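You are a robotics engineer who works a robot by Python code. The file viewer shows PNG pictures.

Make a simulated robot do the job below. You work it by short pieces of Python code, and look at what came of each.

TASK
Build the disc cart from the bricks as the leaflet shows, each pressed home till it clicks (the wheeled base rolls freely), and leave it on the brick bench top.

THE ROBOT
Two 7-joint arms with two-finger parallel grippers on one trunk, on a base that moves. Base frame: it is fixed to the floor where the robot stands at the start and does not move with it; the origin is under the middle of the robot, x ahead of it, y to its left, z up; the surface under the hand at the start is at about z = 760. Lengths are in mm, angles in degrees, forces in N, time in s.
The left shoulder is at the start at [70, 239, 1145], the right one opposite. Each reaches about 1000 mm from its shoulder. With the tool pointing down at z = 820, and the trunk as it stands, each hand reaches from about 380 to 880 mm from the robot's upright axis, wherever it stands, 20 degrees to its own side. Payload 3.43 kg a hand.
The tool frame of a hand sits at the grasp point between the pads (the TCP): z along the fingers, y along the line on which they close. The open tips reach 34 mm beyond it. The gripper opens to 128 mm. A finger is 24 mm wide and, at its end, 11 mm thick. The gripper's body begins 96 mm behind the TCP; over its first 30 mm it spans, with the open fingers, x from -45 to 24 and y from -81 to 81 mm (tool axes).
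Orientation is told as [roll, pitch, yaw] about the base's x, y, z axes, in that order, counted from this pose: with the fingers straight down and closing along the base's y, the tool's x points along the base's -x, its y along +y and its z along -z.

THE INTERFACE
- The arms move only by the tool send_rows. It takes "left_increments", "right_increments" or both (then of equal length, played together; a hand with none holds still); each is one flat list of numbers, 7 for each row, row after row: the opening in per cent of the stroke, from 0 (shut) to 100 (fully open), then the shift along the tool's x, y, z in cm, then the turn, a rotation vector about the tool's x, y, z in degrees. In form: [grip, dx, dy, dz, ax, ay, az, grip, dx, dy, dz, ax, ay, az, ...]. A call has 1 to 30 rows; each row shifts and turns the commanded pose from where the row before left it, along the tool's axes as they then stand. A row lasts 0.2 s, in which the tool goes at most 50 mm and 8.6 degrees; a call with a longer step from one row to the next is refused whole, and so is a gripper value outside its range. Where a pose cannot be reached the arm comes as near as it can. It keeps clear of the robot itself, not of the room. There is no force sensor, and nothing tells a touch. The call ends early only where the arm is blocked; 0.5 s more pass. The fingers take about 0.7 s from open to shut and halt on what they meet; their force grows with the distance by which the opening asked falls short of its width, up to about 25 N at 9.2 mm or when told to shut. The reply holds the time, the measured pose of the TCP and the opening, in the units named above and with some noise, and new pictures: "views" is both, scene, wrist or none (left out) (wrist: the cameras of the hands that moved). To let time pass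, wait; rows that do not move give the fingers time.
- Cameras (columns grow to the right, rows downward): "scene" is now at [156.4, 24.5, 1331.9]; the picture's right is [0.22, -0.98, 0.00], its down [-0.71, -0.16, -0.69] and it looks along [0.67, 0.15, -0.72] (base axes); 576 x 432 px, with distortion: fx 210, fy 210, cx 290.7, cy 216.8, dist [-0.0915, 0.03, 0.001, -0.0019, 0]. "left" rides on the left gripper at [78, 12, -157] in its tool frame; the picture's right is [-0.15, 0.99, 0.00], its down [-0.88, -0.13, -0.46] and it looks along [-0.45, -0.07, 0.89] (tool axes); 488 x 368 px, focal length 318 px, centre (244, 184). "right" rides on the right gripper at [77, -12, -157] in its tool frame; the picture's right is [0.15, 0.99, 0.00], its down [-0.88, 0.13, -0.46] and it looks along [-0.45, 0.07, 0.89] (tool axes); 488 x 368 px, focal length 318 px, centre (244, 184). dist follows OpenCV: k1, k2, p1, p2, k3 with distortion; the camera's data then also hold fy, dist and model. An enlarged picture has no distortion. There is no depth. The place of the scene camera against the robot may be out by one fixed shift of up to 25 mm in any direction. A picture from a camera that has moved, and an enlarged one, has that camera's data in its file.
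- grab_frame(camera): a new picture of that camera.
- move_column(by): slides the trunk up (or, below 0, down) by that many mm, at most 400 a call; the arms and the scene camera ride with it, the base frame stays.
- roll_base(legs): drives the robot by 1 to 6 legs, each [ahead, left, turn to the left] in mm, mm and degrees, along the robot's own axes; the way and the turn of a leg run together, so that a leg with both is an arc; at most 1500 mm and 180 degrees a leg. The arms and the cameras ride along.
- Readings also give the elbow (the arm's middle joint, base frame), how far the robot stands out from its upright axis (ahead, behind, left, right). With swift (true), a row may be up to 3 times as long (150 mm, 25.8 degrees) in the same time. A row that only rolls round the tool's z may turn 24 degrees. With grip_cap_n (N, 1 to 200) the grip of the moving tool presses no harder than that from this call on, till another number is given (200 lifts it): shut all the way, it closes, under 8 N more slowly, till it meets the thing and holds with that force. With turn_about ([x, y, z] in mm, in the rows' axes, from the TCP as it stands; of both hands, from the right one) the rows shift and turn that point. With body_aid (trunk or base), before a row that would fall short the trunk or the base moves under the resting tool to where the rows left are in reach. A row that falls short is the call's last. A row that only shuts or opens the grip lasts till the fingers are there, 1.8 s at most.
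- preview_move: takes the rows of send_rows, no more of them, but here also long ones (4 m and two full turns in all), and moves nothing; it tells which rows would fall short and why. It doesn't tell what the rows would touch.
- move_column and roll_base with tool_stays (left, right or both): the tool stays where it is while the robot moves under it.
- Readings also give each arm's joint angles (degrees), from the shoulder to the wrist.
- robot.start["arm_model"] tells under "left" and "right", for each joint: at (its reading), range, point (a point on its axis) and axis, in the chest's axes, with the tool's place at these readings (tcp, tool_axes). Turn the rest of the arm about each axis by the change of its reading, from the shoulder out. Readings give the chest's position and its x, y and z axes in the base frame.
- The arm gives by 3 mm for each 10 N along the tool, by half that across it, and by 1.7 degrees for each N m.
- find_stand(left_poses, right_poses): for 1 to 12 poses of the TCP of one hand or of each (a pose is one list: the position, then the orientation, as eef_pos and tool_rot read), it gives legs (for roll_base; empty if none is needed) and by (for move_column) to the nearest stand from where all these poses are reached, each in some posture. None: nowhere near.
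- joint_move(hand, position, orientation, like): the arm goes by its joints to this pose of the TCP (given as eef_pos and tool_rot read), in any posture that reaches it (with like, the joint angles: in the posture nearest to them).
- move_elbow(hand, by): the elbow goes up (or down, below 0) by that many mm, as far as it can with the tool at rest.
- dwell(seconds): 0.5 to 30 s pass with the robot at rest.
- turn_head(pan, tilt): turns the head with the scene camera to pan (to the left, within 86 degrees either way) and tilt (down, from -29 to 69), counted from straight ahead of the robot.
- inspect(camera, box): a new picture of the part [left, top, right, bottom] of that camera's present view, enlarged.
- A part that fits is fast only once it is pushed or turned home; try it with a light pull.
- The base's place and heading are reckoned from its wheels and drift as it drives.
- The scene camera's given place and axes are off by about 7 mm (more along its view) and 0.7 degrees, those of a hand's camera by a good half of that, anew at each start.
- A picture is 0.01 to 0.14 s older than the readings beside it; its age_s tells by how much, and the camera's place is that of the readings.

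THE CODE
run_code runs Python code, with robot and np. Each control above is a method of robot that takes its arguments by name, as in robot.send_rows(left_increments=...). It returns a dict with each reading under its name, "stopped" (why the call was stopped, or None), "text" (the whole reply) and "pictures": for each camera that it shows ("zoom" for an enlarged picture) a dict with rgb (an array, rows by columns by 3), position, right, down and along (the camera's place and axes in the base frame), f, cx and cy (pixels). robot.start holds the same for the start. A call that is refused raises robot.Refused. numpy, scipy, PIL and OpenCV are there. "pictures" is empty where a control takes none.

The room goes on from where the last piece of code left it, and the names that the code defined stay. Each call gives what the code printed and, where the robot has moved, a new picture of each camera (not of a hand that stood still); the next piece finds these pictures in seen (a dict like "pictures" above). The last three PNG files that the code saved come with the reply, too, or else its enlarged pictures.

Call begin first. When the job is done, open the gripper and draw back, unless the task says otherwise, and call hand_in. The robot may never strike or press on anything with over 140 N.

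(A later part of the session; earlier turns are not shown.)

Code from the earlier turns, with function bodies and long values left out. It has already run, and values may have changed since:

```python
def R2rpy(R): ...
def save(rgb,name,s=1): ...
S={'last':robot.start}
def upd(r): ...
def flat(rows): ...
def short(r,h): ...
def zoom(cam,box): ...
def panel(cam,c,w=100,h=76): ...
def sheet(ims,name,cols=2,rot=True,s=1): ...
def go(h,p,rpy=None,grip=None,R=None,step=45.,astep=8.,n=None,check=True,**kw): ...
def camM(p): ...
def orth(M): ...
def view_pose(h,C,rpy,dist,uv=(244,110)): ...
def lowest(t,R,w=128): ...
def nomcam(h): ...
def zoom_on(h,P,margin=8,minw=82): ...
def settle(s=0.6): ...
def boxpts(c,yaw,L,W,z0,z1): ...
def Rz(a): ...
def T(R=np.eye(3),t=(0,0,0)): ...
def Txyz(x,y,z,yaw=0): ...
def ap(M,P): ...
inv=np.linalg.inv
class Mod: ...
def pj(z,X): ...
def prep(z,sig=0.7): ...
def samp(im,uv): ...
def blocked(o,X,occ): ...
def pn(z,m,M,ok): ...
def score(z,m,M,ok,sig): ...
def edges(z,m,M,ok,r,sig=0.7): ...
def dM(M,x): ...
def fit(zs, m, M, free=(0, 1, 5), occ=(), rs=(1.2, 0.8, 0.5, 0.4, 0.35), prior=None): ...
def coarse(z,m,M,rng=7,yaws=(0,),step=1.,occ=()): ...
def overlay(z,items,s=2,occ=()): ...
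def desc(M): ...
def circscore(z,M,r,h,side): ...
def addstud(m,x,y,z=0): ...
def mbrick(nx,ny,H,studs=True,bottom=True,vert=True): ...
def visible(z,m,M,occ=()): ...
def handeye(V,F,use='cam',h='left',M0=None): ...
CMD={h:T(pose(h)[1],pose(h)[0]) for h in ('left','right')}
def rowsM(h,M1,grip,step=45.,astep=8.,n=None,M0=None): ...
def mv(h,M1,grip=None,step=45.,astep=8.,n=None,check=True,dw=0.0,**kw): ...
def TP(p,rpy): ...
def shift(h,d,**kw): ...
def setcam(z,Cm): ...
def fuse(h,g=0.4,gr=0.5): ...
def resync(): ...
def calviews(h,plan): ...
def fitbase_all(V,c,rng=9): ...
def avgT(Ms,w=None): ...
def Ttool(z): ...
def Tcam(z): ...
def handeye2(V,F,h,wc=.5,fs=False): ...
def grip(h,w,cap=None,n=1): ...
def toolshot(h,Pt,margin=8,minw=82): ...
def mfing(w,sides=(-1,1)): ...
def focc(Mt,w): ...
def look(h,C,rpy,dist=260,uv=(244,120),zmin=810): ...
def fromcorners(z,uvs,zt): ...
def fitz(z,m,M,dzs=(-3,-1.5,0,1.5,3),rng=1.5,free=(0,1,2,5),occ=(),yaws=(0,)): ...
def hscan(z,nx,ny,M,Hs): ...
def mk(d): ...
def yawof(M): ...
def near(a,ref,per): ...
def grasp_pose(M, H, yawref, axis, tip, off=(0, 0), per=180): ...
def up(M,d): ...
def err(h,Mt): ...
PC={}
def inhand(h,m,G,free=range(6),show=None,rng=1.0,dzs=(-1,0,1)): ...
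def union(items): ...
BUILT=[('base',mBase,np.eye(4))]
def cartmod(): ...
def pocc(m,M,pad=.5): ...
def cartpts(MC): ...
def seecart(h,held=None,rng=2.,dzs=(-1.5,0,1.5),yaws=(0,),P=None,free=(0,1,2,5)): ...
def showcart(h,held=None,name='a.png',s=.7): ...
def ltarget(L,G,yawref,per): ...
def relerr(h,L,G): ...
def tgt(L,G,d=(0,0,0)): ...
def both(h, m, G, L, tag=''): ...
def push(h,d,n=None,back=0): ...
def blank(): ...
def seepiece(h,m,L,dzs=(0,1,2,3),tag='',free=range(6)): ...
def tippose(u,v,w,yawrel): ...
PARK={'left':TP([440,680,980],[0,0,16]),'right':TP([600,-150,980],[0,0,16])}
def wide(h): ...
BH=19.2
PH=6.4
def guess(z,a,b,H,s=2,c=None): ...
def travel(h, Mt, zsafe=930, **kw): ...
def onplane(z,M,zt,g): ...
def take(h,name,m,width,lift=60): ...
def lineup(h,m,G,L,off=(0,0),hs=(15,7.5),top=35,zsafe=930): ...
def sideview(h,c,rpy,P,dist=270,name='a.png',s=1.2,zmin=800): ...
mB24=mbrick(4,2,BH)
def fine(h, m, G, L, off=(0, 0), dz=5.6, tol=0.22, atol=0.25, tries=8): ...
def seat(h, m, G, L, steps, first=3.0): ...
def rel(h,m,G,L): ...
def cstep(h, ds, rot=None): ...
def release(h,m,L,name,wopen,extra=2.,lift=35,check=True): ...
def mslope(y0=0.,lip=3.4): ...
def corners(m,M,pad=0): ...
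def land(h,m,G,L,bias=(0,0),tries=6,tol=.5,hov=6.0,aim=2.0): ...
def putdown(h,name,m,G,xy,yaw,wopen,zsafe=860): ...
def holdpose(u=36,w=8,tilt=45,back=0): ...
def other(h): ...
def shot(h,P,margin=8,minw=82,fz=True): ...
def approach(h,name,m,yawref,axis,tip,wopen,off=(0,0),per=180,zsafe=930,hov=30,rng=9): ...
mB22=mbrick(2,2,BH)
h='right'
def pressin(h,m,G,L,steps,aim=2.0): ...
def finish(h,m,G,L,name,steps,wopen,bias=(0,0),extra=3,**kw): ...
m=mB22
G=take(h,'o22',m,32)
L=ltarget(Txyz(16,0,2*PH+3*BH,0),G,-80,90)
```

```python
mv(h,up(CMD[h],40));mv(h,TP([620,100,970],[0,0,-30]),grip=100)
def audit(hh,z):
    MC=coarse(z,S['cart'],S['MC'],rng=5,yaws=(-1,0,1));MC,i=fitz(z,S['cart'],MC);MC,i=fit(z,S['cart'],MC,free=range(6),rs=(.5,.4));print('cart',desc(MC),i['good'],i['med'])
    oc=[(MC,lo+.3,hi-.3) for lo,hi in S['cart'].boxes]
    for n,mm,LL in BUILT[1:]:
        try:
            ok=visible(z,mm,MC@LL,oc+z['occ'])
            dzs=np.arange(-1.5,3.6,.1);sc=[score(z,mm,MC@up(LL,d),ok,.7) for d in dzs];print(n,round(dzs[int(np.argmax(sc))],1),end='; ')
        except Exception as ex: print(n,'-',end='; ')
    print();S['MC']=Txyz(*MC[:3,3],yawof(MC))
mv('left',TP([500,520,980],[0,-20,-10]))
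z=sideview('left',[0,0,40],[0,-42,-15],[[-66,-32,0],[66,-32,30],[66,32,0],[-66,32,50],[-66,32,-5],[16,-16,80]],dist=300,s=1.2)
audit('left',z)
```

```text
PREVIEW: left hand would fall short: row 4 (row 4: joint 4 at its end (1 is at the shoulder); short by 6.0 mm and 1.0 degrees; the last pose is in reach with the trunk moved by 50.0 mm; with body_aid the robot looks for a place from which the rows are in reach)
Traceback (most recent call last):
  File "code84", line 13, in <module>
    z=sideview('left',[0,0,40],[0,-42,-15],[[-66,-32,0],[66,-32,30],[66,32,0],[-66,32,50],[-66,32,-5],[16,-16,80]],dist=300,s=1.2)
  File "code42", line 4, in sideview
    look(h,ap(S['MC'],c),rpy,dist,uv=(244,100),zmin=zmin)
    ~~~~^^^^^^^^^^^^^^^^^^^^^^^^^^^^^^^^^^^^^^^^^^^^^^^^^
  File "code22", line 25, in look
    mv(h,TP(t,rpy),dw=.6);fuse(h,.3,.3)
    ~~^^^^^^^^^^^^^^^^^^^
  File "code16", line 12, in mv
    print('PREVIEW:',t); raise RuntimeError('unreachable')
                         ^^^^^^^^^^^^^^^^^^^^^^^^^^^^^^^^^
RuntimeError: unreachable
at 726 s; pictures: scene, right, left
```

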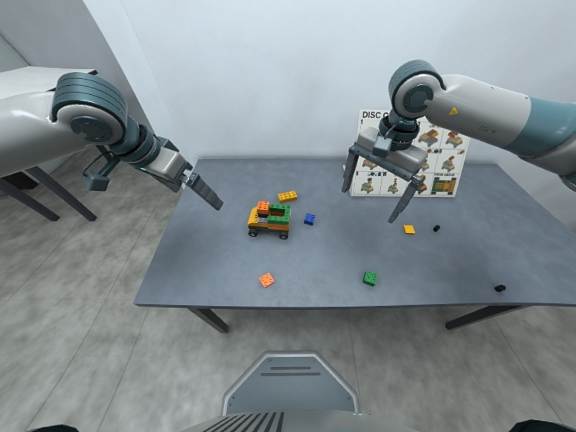

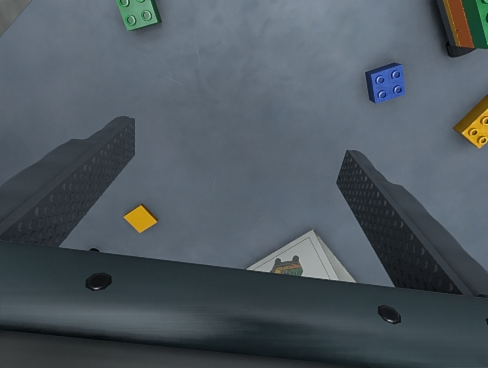

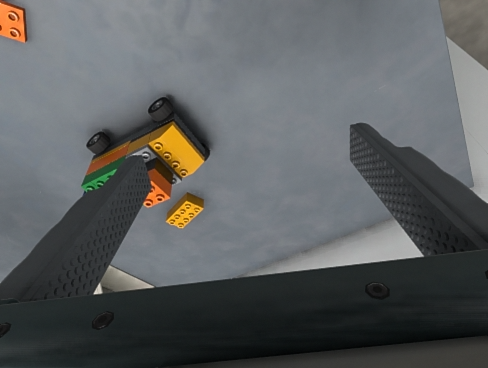

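```python
z=sideview('left',[0,0,40],[0,-42,-40],[[-66,-32,0],[66,-32,30],[66,32,0],[-66,32,50],[-66,32,-5],[16,-16,80]],dist=310,s=1.2)
audit('left',z)
```

```text
cart [603.26 366.52 792.23  -0.25  -0.26 100.2 ] 0.54 0.169
yplate -0.6; kplate 0.1; y24 -0.3; slope 0.0; o12 0.5; o14L 0.7; o14R -0.8; g14 0.2; g13L 0.0; g13R -0.3; grey 0.0; k22 0.2; o22 0.1;
at 729 s; pictures: scene, left, a.png
```

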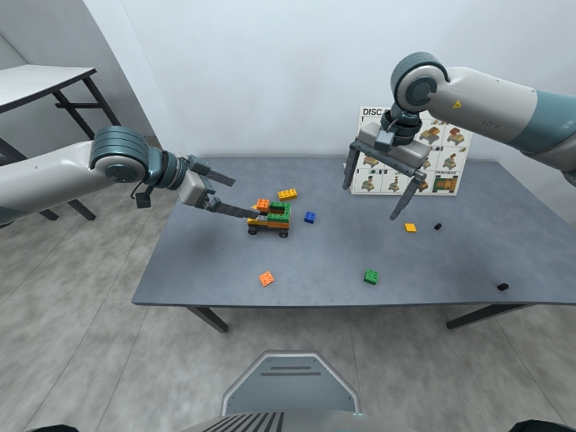

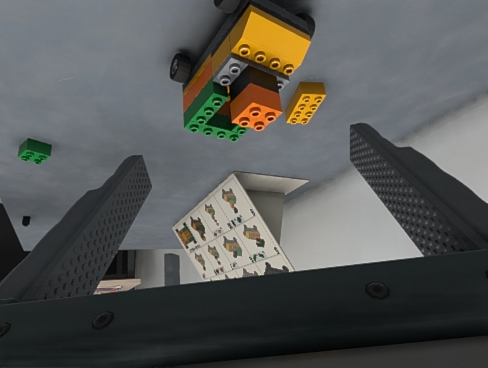

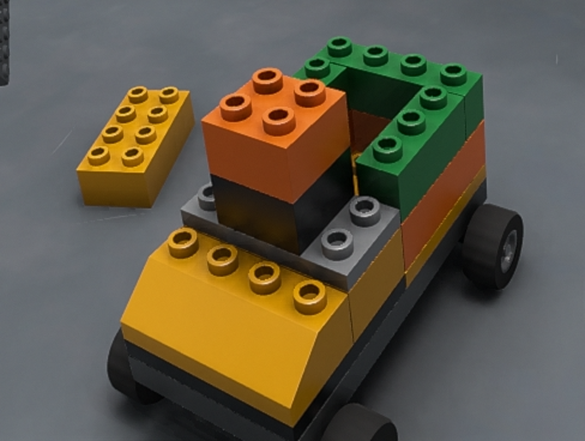

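```python
shift('left',[-20,50,50]);mv('left',PARK['left'])
m=mB24;PC['y24far'][:2,3]+=[4,-2]
M=approach(h,'y24far',m,33,'x',6.2,80,zsafe=970)
G=take(h,'y24far',m,64)
L=ltarget(Txyz(16,0,2*PH+4*BH,90),G,-80,180)
lineup(h,m,G,L,hs=(20,9),top=35,zsafe=960)
```

```text
hover [741.57 350.41 779.78 -56.96] 0.97 0.044 j [82.3, 6.6, -85.2, 64.7, -98.8, 90.1, -138.6]
near [742.36 350.12 780.4  -56.89] 0.98 0.047
at [741.64 349.76 780.59 -57.1 ] 0.98 0.047 err [ 0.17  0.25 -1.3  -0.06 -0.09  0.26]
closed at 62.5
inhand [ 0.62  0.4  20.43] [-0.38 -0.05 90.31] good 0.99 0.035 4dof [ 0.6   0.39 20.45] w 62.5
inhand [ 0.58  0.41 20.53] [-0.24 -0.13 90.33] good 1.0 0.037 4dof [ 0.6   0.41 20.5 ] w 62.5
cart [604.01 366.19 792.55 100.01] 0.52 0.185 [ 1.36  2.03 35.44 -0.13 -0.02  0.4 ]
cart [604.09 366.57 793.18 100.03] 0.52 0.188 [-0.4   0.1  19.16 -0.13  0.12 -0.07]
cart [604.36 366.11 793.14 100.06] 0.57 0.165 [-0.19  0.04  9.16  0.   -0.17 -0.07]
at 754 s; pictures: scene, right, left, a.png
```

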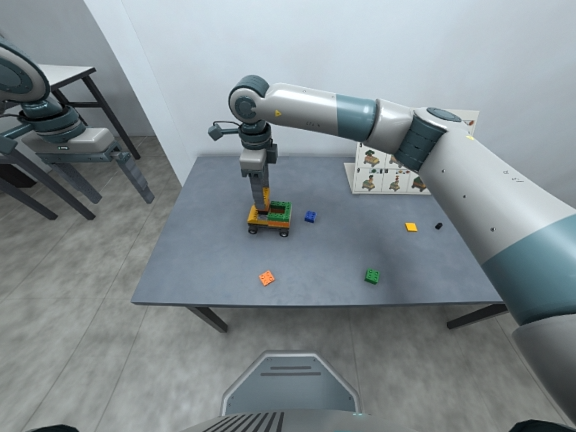

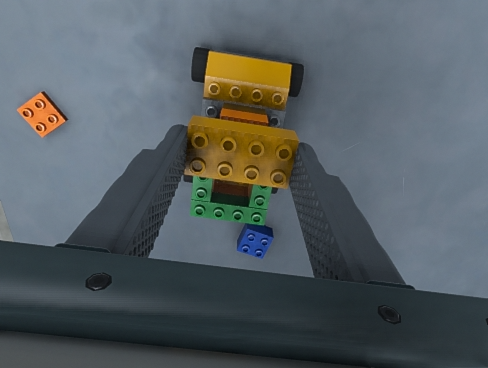

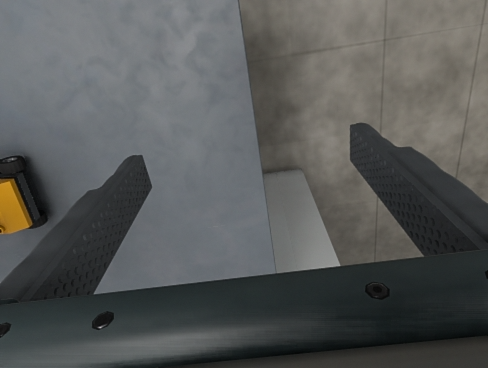

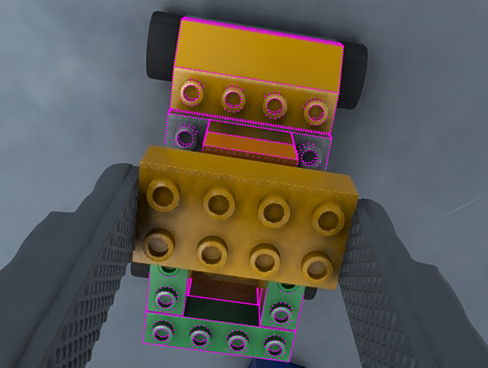

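```python
e=finish(h,m,G,L,'y24top',(4,2,2,2),76,bias=(-.2,0))
```

```text
hover [-0.39 -0.03  5.24 -0.05 -0.24 -0.05] 0.55
landed [-0.36  0.13  3.35 -0.01 -0.29 -0.1 ] 0.53
aim -2.0 [-0.32  0.09  2.5  -0.05 -0.34 -0.13] 0.58 slip [-0.02  0.01  0.06] 0.93
aim -4.0 [-0.39  0.1  -0.01 -0.06 -0.44 -0.11] 0.55 slip [-0.    0.01  0.03] 0.95
released piece [-0.37  0.12  0.04 -0.46 -0.48  0.04] 0.98 cart [603.97 366.26 793.   100.07] 0.57 tip [ 15.38   0.54 110.2 ]
BUILT ['base', 'yplate', 'kplate', 'y24', 'slope', 'o12', 'o14L', 'o14R', 'g14', 'g13L', 'g13R', 'grey', 'k22', 'o22', 'y24top']
at 763 s; pictures: scene, right, a.png
```

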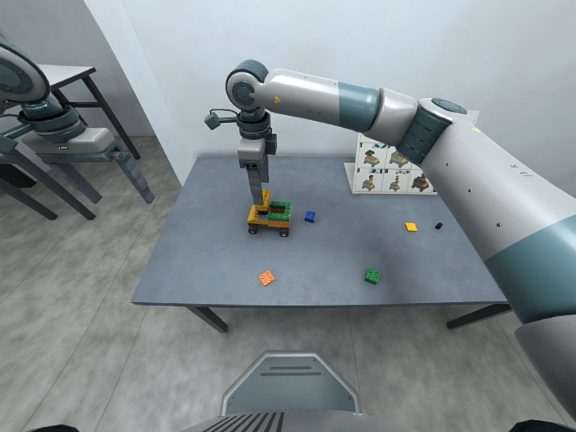

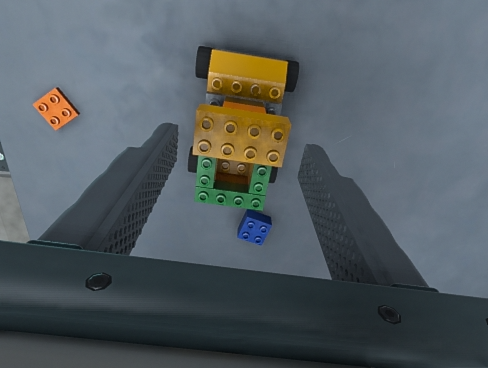

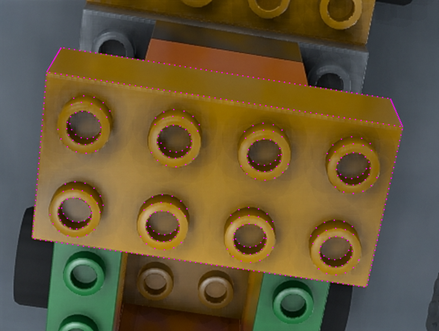

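```python
m=mB22
mv(h,up(CMD[h],45));mv(h,TP([600,150,975],[0,0,-90]));mv(h,TP([570,100,890],[0,0,-90]))
M=approach(h,'g22',m,-95,'y',6.2,48,per=90,zsafe=880)
G=take(h,'g22',m,32)
mv(h,TP([600,150,975],[0,0,-85]))
L=ltarget(Txyz(16,0,2*PH+5*BH,0),G,-80,90)
lineup(h,m,G,L,hs=(20,9),top=35,zsafe=975)
```

```text
hover [505.05  37.67 778.92  82.21] 0.98 0.059 j [79.6, 51.8, -88.3, 142.1, -99.2, 91.2, 25.9]
near [505.12  37.64 778.77  82.35] 0.97 0.065
at [505.    38.12 779.26  82.29] 0.96 0.054 err [ 0.17 -0.7  -0.11 -0.   -0.06  0.02]
closed at 30.2
inhand [-0.11  0.36 20.03] [  -0.08    0.1  -179.81] good 0.96 0.05 4dof [-0.12  0.36 20.05] w 30.2
inhand [-0.35  0.43 20.61] [   0.11   -0.07 -179.81] good 0.96 0.048 4dof [-0.33  0.44 20.58] w 30.2
cart [604.78 366.79 792.54 100.  ] 0.47 0.203 [-0.01 -0.18 34.98 -0.12  0.    0.11]
Traceback (most recent call last):
  File "code88", line 8, in <module>
    lineup(h,m,G,L,hs=(20,9),top=35,zsafe=975)
    ~~~~~~^^^^^^^^^^^^^^^^^^^^^^^^^^^^^^^^^^^^
  File "code37", line 6, in lineup
    assert i['good']>.5
           ^^^^^^^^^^^^
AssertionError
at 783 s; pictures: scene, right, a.png
```

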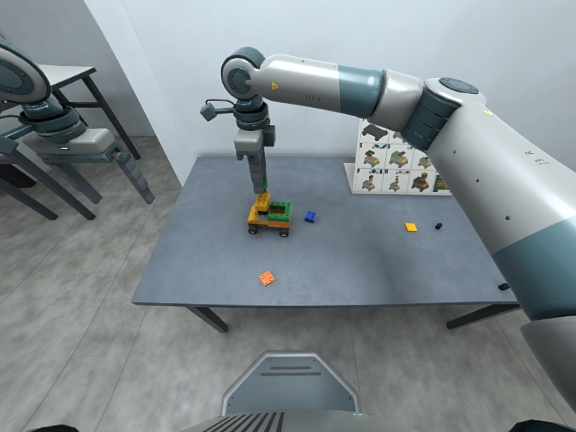

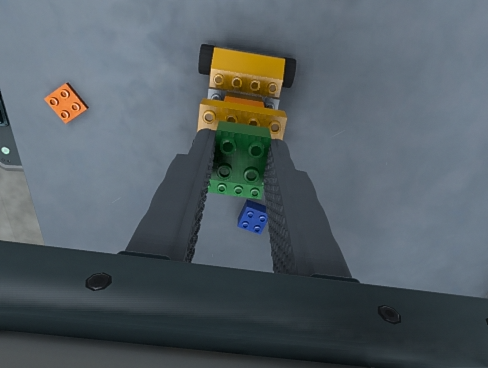

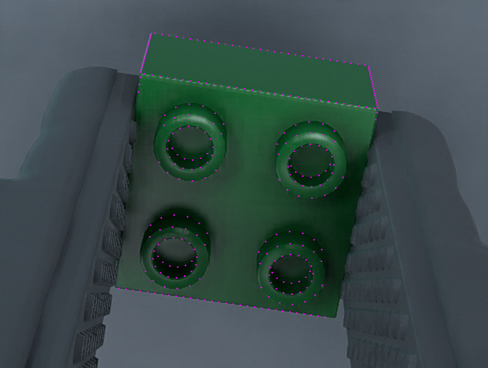

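```python
mv(h,tgt(L,G,(0,0,15)),step=12,dw=.6)
P=ap(S['MC'],[[64,-32,10],[64,32,10],[0,-32,92],[0,32,92]])
z,i=seecart(h,(m,G),P=P);print(desc(S['MC']),i['good'],i['med'],relerr(h,L,G));showcart(h,s=1)
M6,i=fit(z,S['cart'],S['MC'],free=range(6),rs=(.6,.5,.4,.35));print(desc(M6),i['good'],i['med'],(inv(M6)@CMD[h]@G)[:3,3]-L[:3,3])
_,ok,e_,n_,w_,k_=i['obs'][0];r_=((pj(z,ap(M6,S['cart'].P[ok]))-e_)*n_).sum(1)/k_
for K in range(7):
    s_=(S['cart'].K[ok]==K)
    if s_.any(): print(K,s_.sum(),np.median(np.abs(r_[s_])).round(2),(w_[s_]>.5).mean().round(2))
```

```text
[604.48 366.44 794.84   0.     0.   100.  ] 0.63 0.139 [ 0.14  0.88 13.59 -0.06  0.    0.05]
[604.56 366.46 793.2   -0.03  -0.46 100.01] 0.77 0.11 [ 1.1327199   0.89578766 15.08799556]
0 685 0.12 0.96
1 96 0.08 0.98
2 314 0.1 0.98
3 158 0.14 0.99
5 75 0.15 0.83
6 43 0.12 0.84
at 784 s; pictures: scene, right, a.png
```

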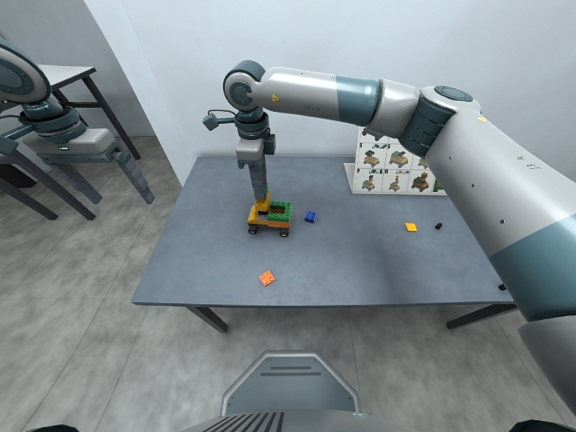

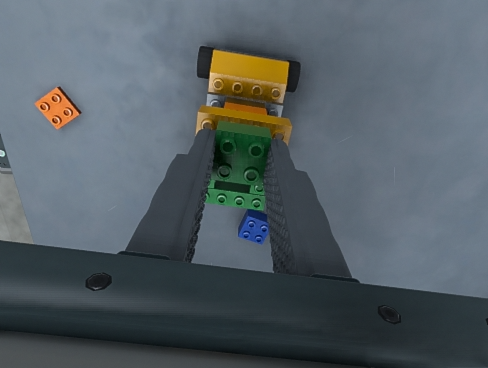

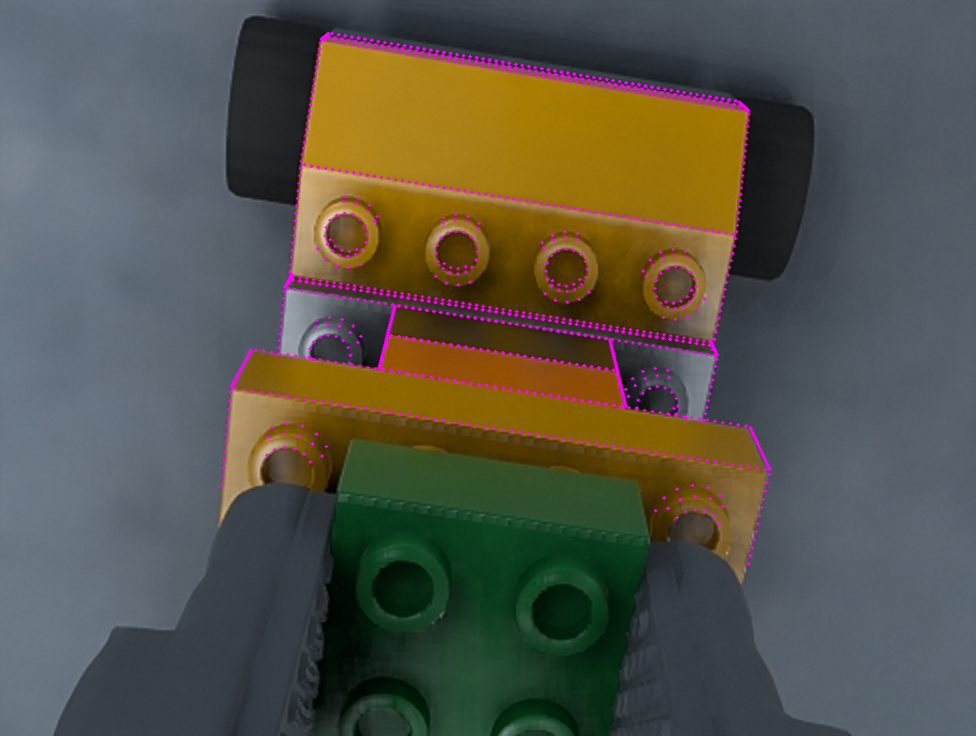

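```python
def seecart(h,held=None,rng=2.,dzs=(-1.5,0,1.5),yaws=(0,),P=None,free=(0,1,2,5)):
    MC=S['MC'];z=shot(h,cartpts(MC) if P is None else P,margin=5)
    if held: z['occ']=z['occ']+pocc(held[0],CMD[h]@held[1])
    MC,i=fitz(z,S['cart'],MC,rng=rng,dzs=dzs,yaws=yaws,free=free)
    MC,i=fit(z,S['cart'],MC,free=range(6),rs=(.6,.5,.4,.35))
    S['MC']=MC;S['zc']=z;S['ic']=i
    return z,i
S['MC']=Txyz(604.5,366.4,793,100)
for k in range(3):
    z,i=seecart(h,(m,G));print(desc(S['MC']),i['good'],i['med'],relerr(h,L,G))
G2=inhand(h,m,G);G2=inhand(h,m,G)
mv(h,tgt(L,G,(0,0,9)),step=12,dw=.6)
for k in range(2):
    z,i=seecart(h,(m,G));print(desc(S['MC']),i['good'],i['med'],relerr(h,L,G))
showcart(h,s=.7)
```

```text
[604.03 366.21 793.7   -0.06  -0.34  99.96] 0.59 0.152 [ 0.95  0.84 15.02 -0.03  0.35  0.12]
[603.8  366.15 793.91  -0.04  -0.35  99.97] 0.6 0.146 [ 0.94  0.88 14.98 -0.06  0.35  0.12]
[603.71 366.11 793.98  -0.06  -0.34  99.98] 0.6 0.145 [ 0.94  0.87 15.   -0.05  0.35  0.12]
inhand [ 0.07  0.36 19.71] [  -0.08    0.06 -179.84] good 0.91 0.043 4dof [ 0.04  0.36 19.76] w 30.2
inhand [ 0.08  0.36 19.7 ] [  -0.09    0.07 -179.84] good 0.92 0.043 4dof [ 0.06  0.36 19.74] w 30.2
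[604.55 366.2  793.45  -0.12  -0.27 100.17] 0.59 0.155 [-0.13 -0.35  9.    0.07 -0.09 -0.37]
[604.97 366.26 793.18  -0.11  -0.29 100.1 ] 0.59 0.152 [-0.11 -0.34  9.02  0.07 -0.09 -0.38]
at 786 s; pictures: scene, right, a.png
```

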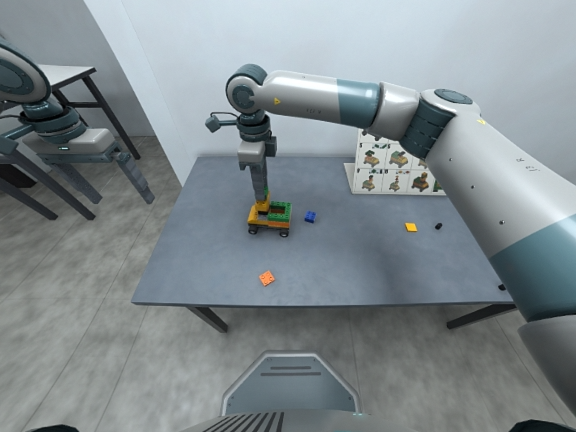

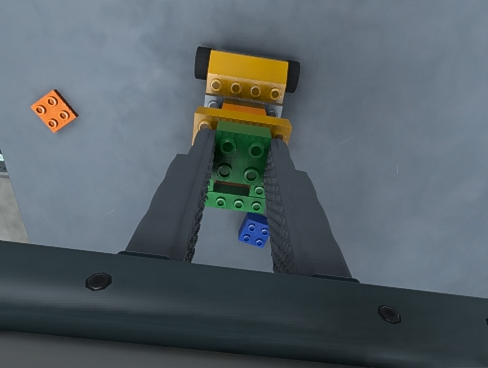

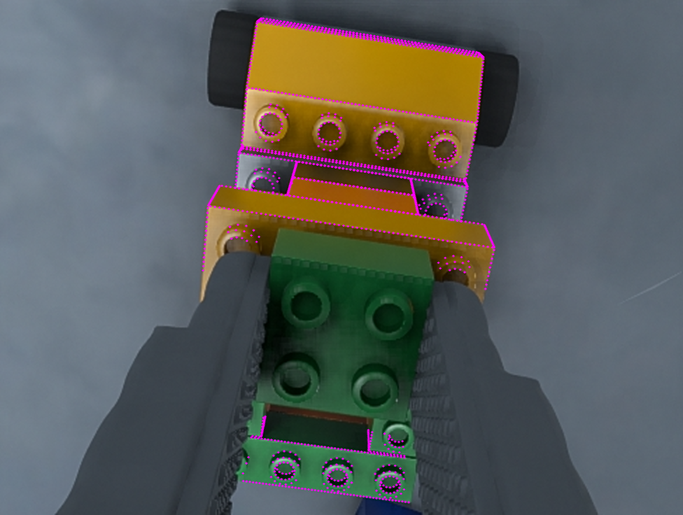

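```python
G=avgT([G,G2])
def lineup(h,m,G,L,off=(0,0),hs=(15,7.5),top=35,zsafe=930):
    travel(h,tgt(L,G,(*off,top)),zsafe);settle();fuse(h)
    z,i=seecart(h,(m,G),rng=6,yaws=(-1,0,1));print('cart',desc(S['MC']),i['good'],i['med'],relerr(h,L,G))
    assert i['good']>.42 and abs(S['MC'][2,3]-793)<3
    for dz in hs:
        mv(h,tgt(L,G,(*off,dz)),step=12,dw=.6);z,i=seecart(h,(m,G));print('cart',desc(S['MC']),i['good'],i['med'],relerr(h,L,G))
    showcart(h,s=.5)
e=finish(h,m,G,L,'g22',(4,2,2,2),42)
```

```text
turn [ 0.07 -0.39 10.47  0.19  0.06  0.14]
 hover [-0.12  0.61  5.35  0.24  0.07  0.12] 0.6
landed [-0.15  0.01  2.86  0.16 -0.02  0.09] 0.56
aim -2.0 [-0.19 -0.05  0.1   0.21 -0.1   0.08] 0.57 slip [ 0.09 -0.01 -0.19] 0.91
released piece [-0.06 -0.06  0.35  0.39  0.1   0.04] 0.94 cart [603.19 366.29 793.01 100.06] 0.57 tip [ 15.66  -0.26 129.69]
BUILT ['base', 'yplate', 'kplate', 'y24', 'slope', 'o12', 'o14L', 'o14R', 'g14', 'g13L', 'g13R', 'grey', 'k22', 'o22', 'y24top', 'g22']
at 796 s; pictures: scene, right, a.png
```

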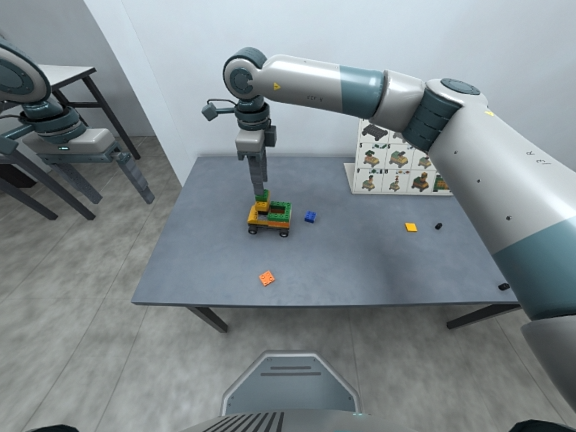

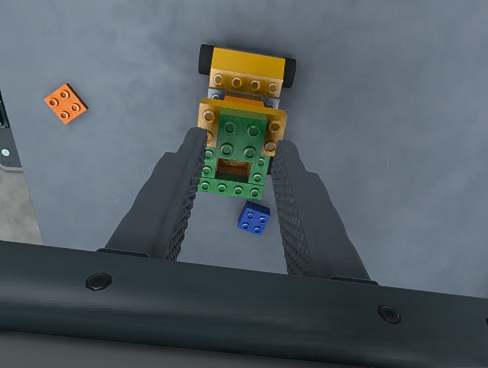

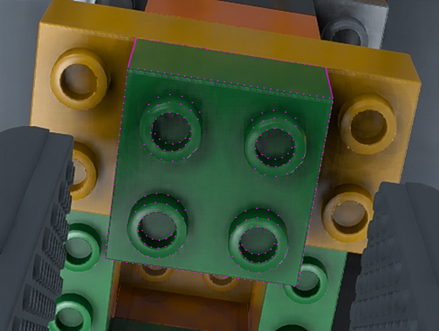

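```python
mv(h,up(CMD[h],40));mv(h,TP([620,100,990],[0,0,-40]),grip=70/1.28)
M=PC['rndB'];travel(h,TP([M[0,3]-15,M[1,3],850],[0,0,10]),940);settle();fuse(h)
def mround(r=7.7,H=BH,rb=None,hb=0):
    m=Mod();addstud(m,0,0);addstud(m,0,0);m.circ((0,0,0),r,k=1,n=64);m.circ((0,0,-H+hb),r,k=5,n=64)
    a=r*.7;m.boxes=[(np.array([-a,-a,-H]),np.array([a,a,0]))];m.dims=(1,1,H);return m.done()
mR=mround();M=Txyz(*M[:3,3])
z=shot(h,corners(mR,M,12));M=coarse(z,mR,M,rng=8,step=.5);M,i=fit(z,mR,M,free=(0,1));print(desc(M),i['good'])
sheet([z['rgb'],overlay(z,[(mR,M)],s=1)],'a.png',rot=False,s=1.5)
```

```text
[ 746.59 -178.2   779.5     0.      0.      0.  ] 0.84
at 803 s; pictures: scene, right, a.png
```

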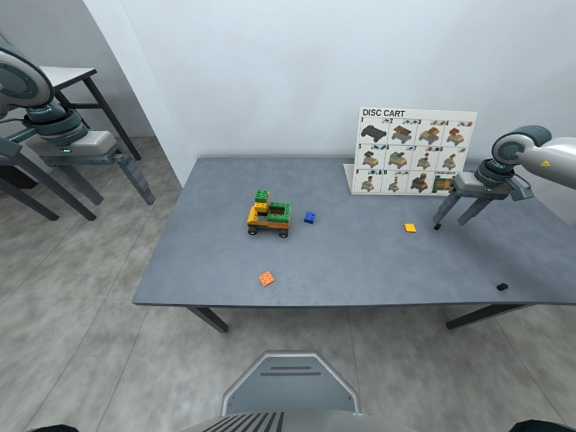

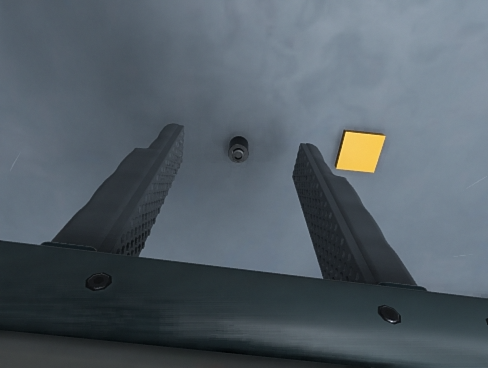

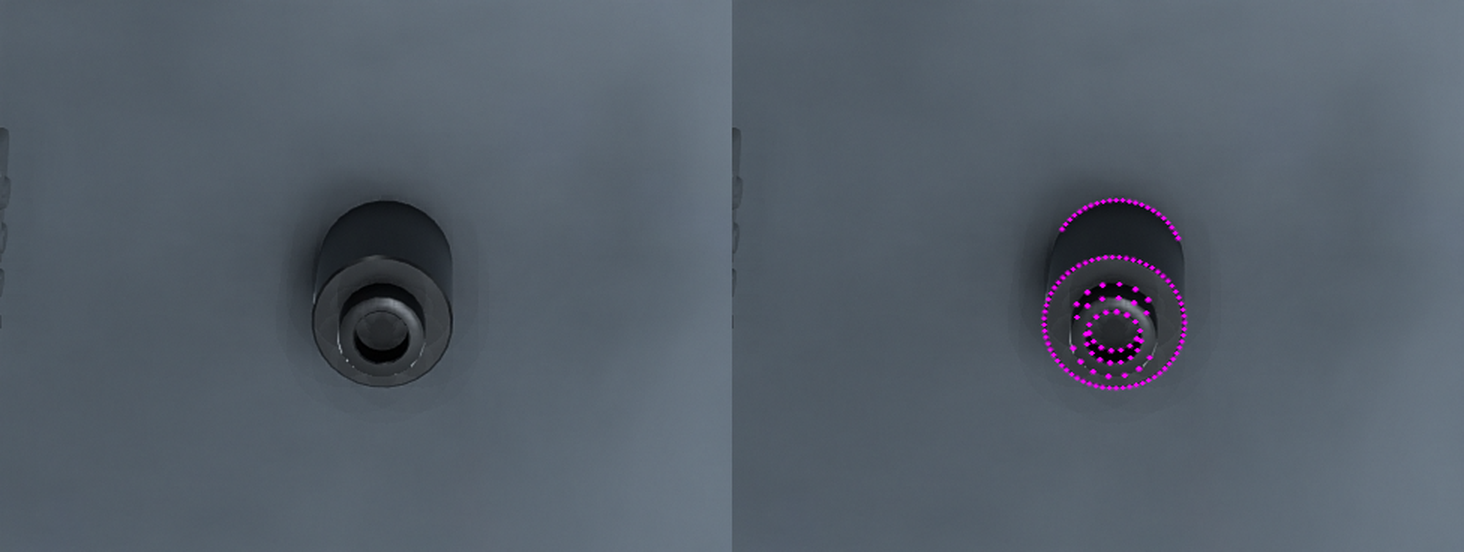

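```python
def planefit(h,m,M,zt,rng=2.5):
    z=shot(h,corners(m,M,5));M=onplane(z,M,zt,1);M=coarse(z,m,M,rng=rng,step=.5);M,i=fit(z,m,M,free=(0,1),rs=(.8,.5,.4,.35))
    M3,j=fit(z,m,M,free=(0,1,2),rs=(.5,.4,.35));print('plane',M[:3,3].round(2),i['good'],'free z',M3[:3,3].round(2),j['good'])
    S['zi']=z;S['Mi']=M;return M
def pickround(h,name,yaw,offx,zt=780.2):
    M=Txyz(*PC[name][:3,3],yaw)
    gp=lambda M: TP(ap(M,[-offx,0,-BH+6.4+34]),[0,0,yaw])
    travel(h,up(gp(M),40),880,grip=50/1.28);settle();fuse(h);M=planefit(h,mR,M,zt,8)
    mv(h,up(gp(M),8),grip=32/1.28,step=10,dw=.6);M=planefit(h,mR,M,zt)
    mv(h,gp(M),step=4,dw=.6);M=planefit(h,mR,M,zt);print('err',err(h,gp(M)))
    grip(h,19);print(grip(h,0));settle();M=planefit(h,mR,M,zt);G=inv(CMD[h])@M;print('G',G[:3,3].round(2))
    shift(h,[0,0,50],step=15,dw=.6)
    M=CMD[h]@G;M=planefit(h,mR,M,M[2,3]);G=inv(CMD[h])@M;print('G',G[:3,3].round(2))
    M6,i=fit(S['zi'],mR,M,free=(0,1,3,4),rs=(.6,.5,.4));print('tilt',desc(M6),i['good'])
    save(overlay(S['zi'],[(mR,M)]),'a.png',.5)
    return G
PC['rndB']=M;m=mR
G=pickround(h,'rndB',10,6.5)
```

```text
plane [ 746.28 -178.17  780.2 ] 0.96 free z [ 746.15 -178.21  780.57] 0.96
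plane [ 746.83 -178.62  780.2 ] 0.97 free z [ 746.71 -178.65  780.5 ] 0.97
plane [ 747.03 -178.64  780.2 ] 0.92 free z [ 747.14 -178.61  779.96] 0.92
err [ 0.14 -0.35 -0.42 -0.11  0.11  0.03]
14.7
plane [ 747.19 -178.07  780.2 ] 0.81 free z [ 747.24 -178.06  780.1 ] 0.8
G [-6.64  0.36 20.99]
plane [ 747.65 -177.99  830.2 ] 0.87 free z [ 747.57 -178.02  830.38] 0.87
G [-6.79  0.37 21.38]
tilt [ 747.64 -177.99  830.2    -0.02   -0.2    10.  ] 0.85
at 814 s; pictures: scene, right, a.png
```

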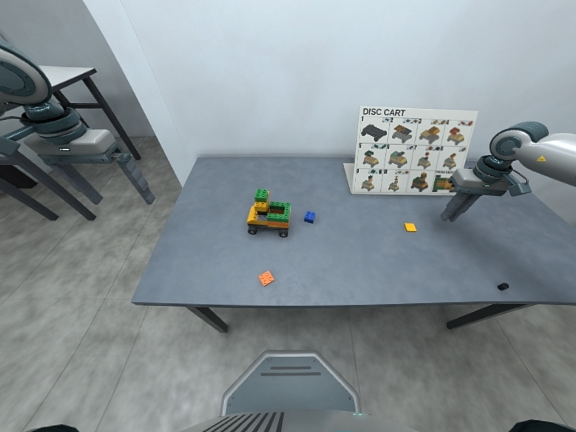

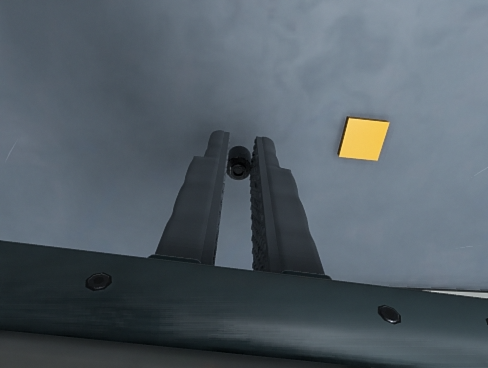

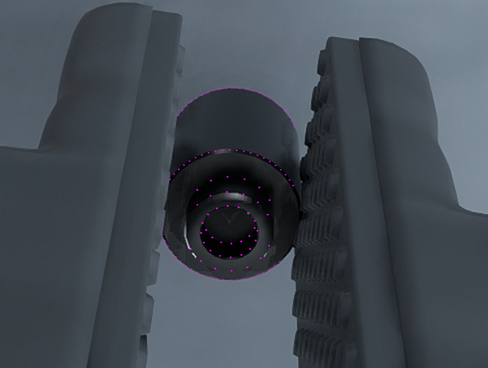

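```python
G[:3,3]=[-6.72,.37,21.2]
L=Txyz(24,24,2*PH+5*BH,-90);print(R2rpy(tgt(L,G)[:3,:3]))
mv(h,up(CMD[h],60));mv(h,TP([660,0,960],[0,0,10]))
lineup(h,m,G,L,off=(0,2),hs=(26,9),top=40,zsafe=990)
```

```text
[ 0.08760632 -0.14854248 10.0682495 ]
cart [604.13 366.78 792.77  -0.13  -0.17 100.17] 0.73 0.117 [ 0.22  4.37 41.09  0.16 -0.11 -0.19]
cart [603.87 366.71 792.92  -0.01  -0.21 100.06] 0.71 0.121 [-0.53  1.71 25.49 -0.1   0.04  0.2 ]
cart [604.45 366.47 792.07   0.01  -0.27 100.03] 0.7 0.124 [ 0.23  2.56 10.36 -0.11  0.12  0.17]
at 825 s; pictures: scene, right, a.png
```

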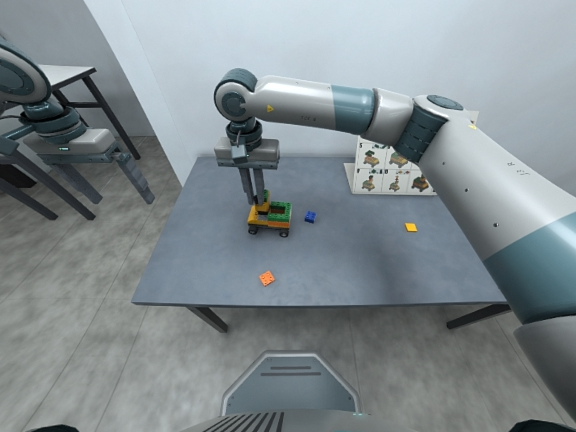

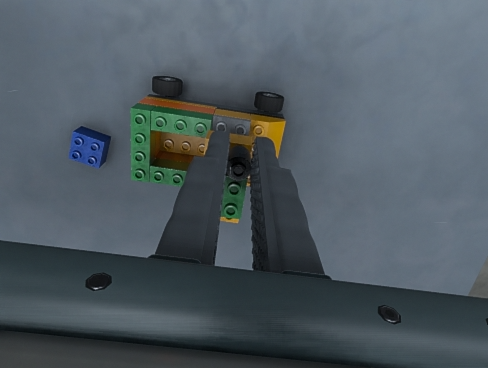

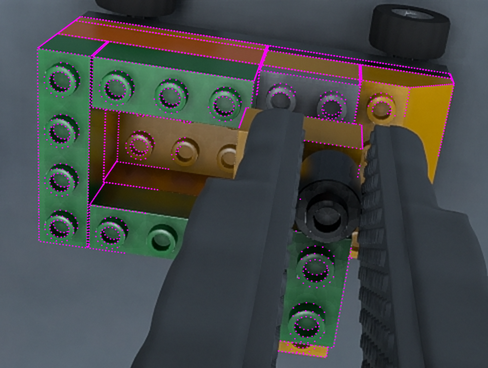

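```python
e=land(h,m,G,L,bias=(0,0));e,slip=pressin(h,m,G,L,(2,2,2,2));showcart(h,s=.5)
```

```text
hover [ 0.39 -0.47  5.15 -0.09  0.12  0.18] 0.69
landed [ 0.15 -0.07  2.53 -0.08  0.11  0.21] 0.69
aim 0.0 [ 0.16 -0.06  0.62 -0.1   0.1   0.2 ] 0.7 slip [ 0.58 -0.01 -1.25] 0.87
at 829 s; pictures: scene, right, a.png
```

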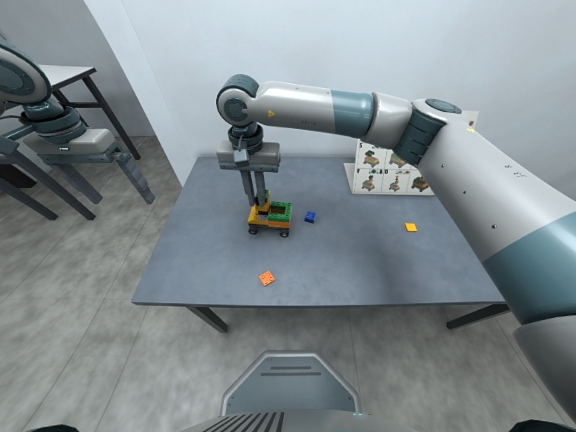

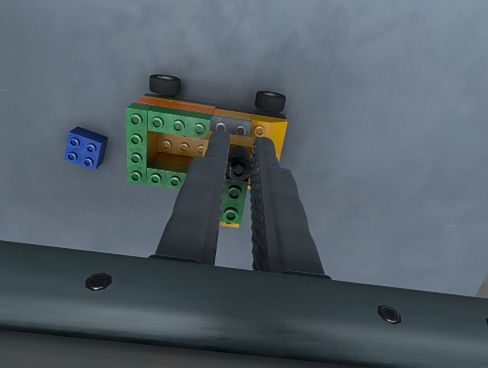

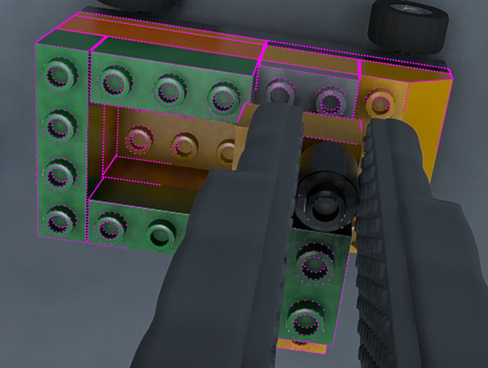

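```python
e,slip=pressin(h,m,G,L,(2,),aim=0);e,slip=pressin(h,m,G,L,(2,),aim=-2)
if e[2]<.8:
    push(h,-(S['over']-.7),n=3);grip(h,23);push(h,-35,n=5);settle();resync();grip(h,70);settle()
    e=seepiece(h,m,L,dzs=(0,1.5,3),free=(0,1,2));save(overlay(S['zi'],[(m,S['Mi'])]),'a.png',.5)
```

```text
aim -2.0 [ 0.16 -0.07 -0.36 -0.14  0.07  0.2 ] 0.69 slip [-0.05  0.03  0.13] 0.8
aim -4.0 [ 0.09 -0.07 -0.49 -0.2  -0.09  0.2 ] 0.71 slip [-0.08  0.04  0.2 ] 0.83
 piece [-0.02  0.74  1.67  0.07 -0.06 32.83] 0.81 cart [605.33 367.46 792.49 100.12] 0.71 tip [ 22.91  31.   129.05]
at 836 s; pictures: scene, right, a.png
```

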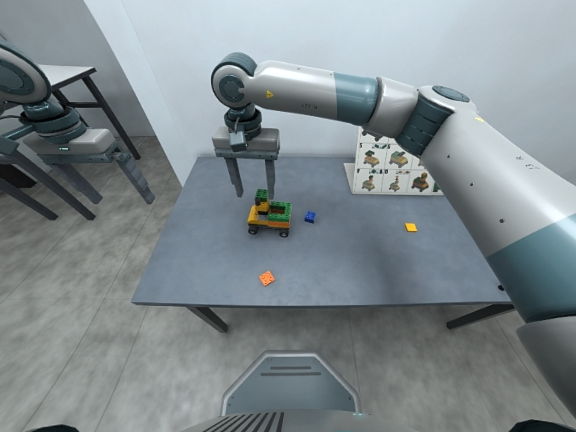

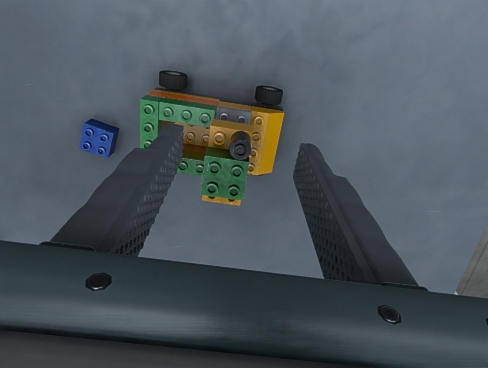

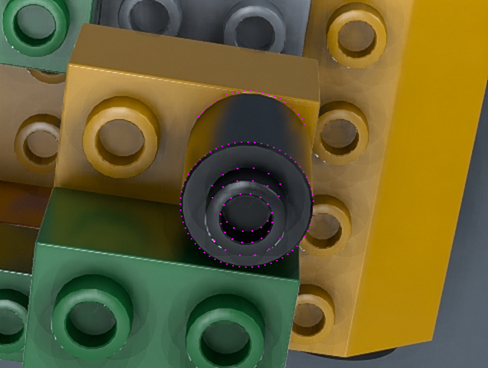

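```python
BUILT.append(('rndB',m,L));S['cart']=cartmod()
mv(h,up(CMD[h],40));mv(h,TP([620,100,990],[0,0,-30]));mv(h,TP([620,-150,930],[0,0,-80]))
G=pickround(h,'rndA',-100,6.5)
```

```text
plane [ 573.81 -330.1   780.2 ] 0.95 free z [ 573.81 -330.16  780.03] 0.95
plane [ 573.86 -329.42  780.2 ] 0.93 free z [ 573.86 -329.43  780.18] 0.93
plane [ 573.31 -329.54  780.2 ] 0.92 free z [ 573.29 -329.81  779.58] 0.93
err [-0.14 -0.41  0.18  0.01  0.06 -0.04]
14.4
plane [ 573.56 -329.26  780.2 ] 0.88 free z [ 573.53 -329.71  779.15] 0.87
G [-6.08  0.36 21.28]
plane [ 573.18 -329.72  830.2 ] 0.91 free z [ 573.15 -329.96  829.66] 0.9
G [-6.05  0.37 21.2 ]
tilt [ 573.17 -329.72  830.2    -0.1    -0.39 -100.  ] 0.92
at 851 s; pictures: scene, right, a.png
```

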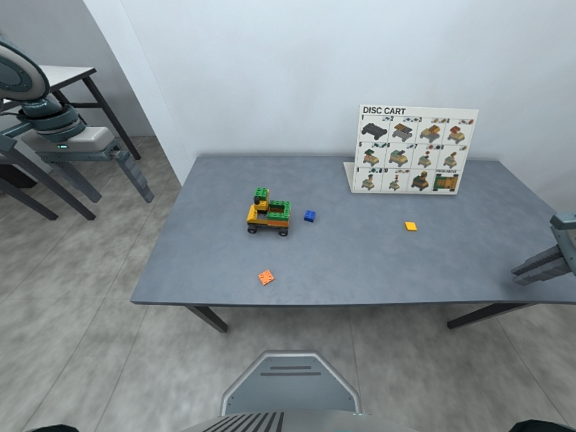

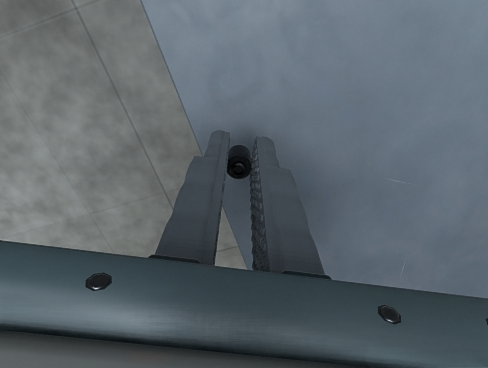

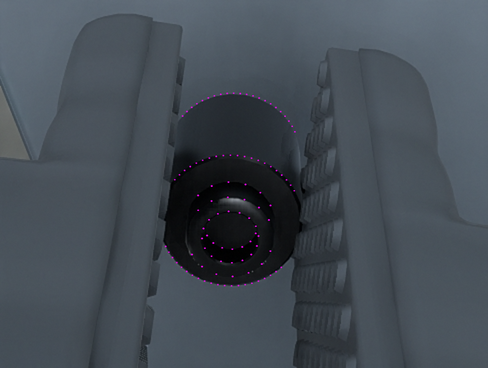

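```python
G[:3,3]=[-6.15,.37,21.45]
L=Txyz(24,-24,2*PH+5*BH,90);print(R2rpy(tgt(L,G)[:3,:3]))
mv(h,up(CMD[h],60));mv(h,TP([630,0,960],[0,0,-130]))
lineup(h,m,G,L,off=(0,-2),hs=(26,9),top=40,zsafe=990)
```

```text
[  -0.18317404    0.00899894 -169.99835097]
cart [604.66 366.68 793.2   -0.44  -0.35 100.11] 0.78 0.109 [ 0.97 -5.25 38.82  0.28  0.28 -0.17]
cart [604.11 366.45 792.84  -0.38  -0.41  99.94] 0.78 0.112 [ 0.67 -2.3  25.62 -0.15  0.27  0.33]
cart [603.99 366.5  793.01  -0.35  -0.22 100.05] 0.78 0.11 [-0.51 -2.39  9.63 -0.04 -0.26 -0.17]
at 863 s; pictures: scene, right, a.png
```

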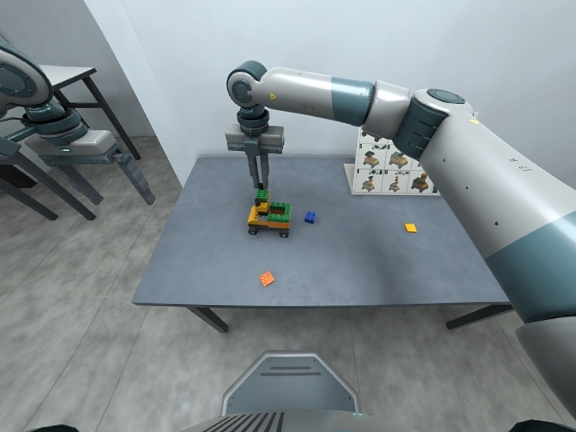

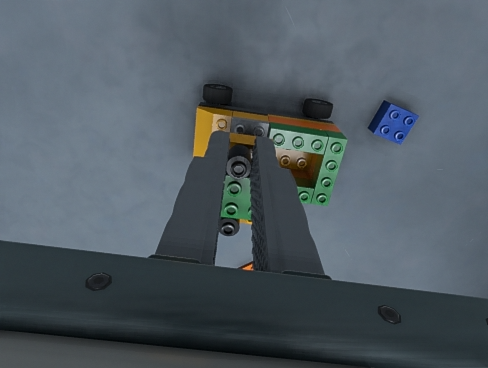

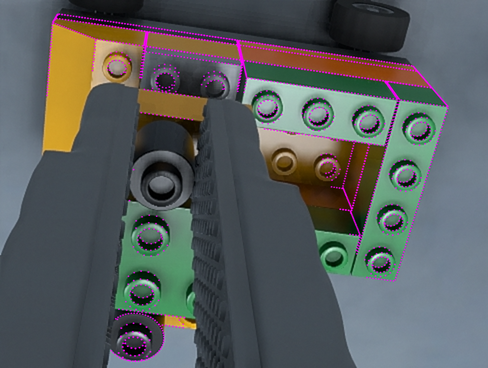

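```python
e=land(h,m,G,L,bias=(0,0));e,slip=pressin(h,m,G,L,(2,),aim=2)
if max(abs(e[0]),abs(e[1]))<.6:
    e,slip=pressin(h,m,G,L,(2,),aim=0);e,slip=pressin(h,m,G,L,(2,),aim=-2)
if e[2]<.8:
    push(h,-(S['over']-.7),n=3);grip(h,23);push(h,-35,n=5);settle();resync();grip(h,70);settle()
    e=seepiece(h,m,L,dzs=(0,1.5,3),free=(0,1,2));save(overlay(S['zi'],[(m,S['Mi'])]),'a.png',.5)
```

```text
hover [ 0.81  0.36  5.42 -0.05 -0.24 -0.16] 0.77
 again [-0.19  0.13  6.45 -0.04 -0.26 -0.17]
landed [-0.25 -0.05  3.18 -0.07 -0.31 -0.17] 0.77
aim 0.0 [-0.23 -0.1   1.4  -0.05 -0.31 -0.17] 0.77 slip [ 0.55 -0.03 -1.26] 0.78
aim -2.0 [-0.24 -0.08  0.3  -0.08 -0.32 -0.17] 0.76 slip [  6.22  -0.62 -13.33] 0.46
aim -4.0 [-0.24 -0.08  0.27 -0.1  -0.32 -0.17] 0.75 slip [  9.2   -0.87 -20.03] 0.39
 piece [ 0.06 -4.64 11.77  0.04 -0.06 11.19] 0.55 cart [605.15 366.34 792.66 100.05] 0.74 tip [ 23.95 -30.02 130.76]
at 874 s; pictures: scene, right, a.png
```

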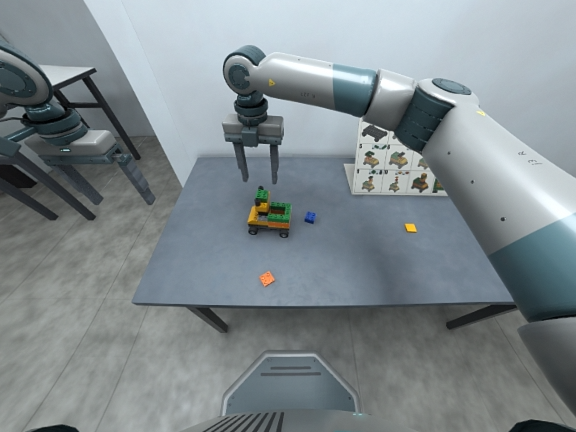

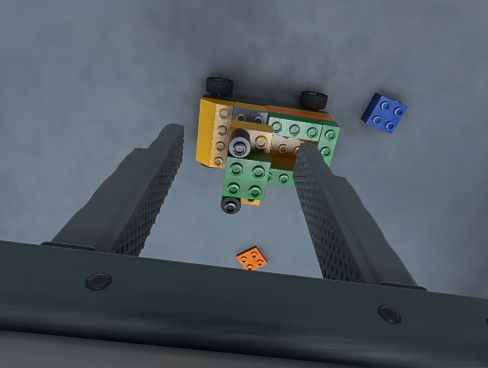

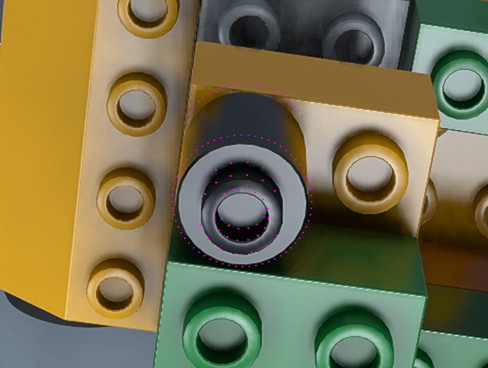

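```python
BUILT.append(('rndA',m,L));S['cart']=cartmod()
mv(h,up(CMD[h],40));mv(h,TP([620,50,990],[0,0,-90]))
mv('left',TP([520,560,990],[0,-20,-60]))
z=sideview('left',[20,0,95],[0,-52,-72],[[0,-36,65],[34,-36,115],[34,36,65],[0,36,115]],dist=300,s=1.3)
```

```text
at 882 s; pictures: scene, right, left, a.png
```

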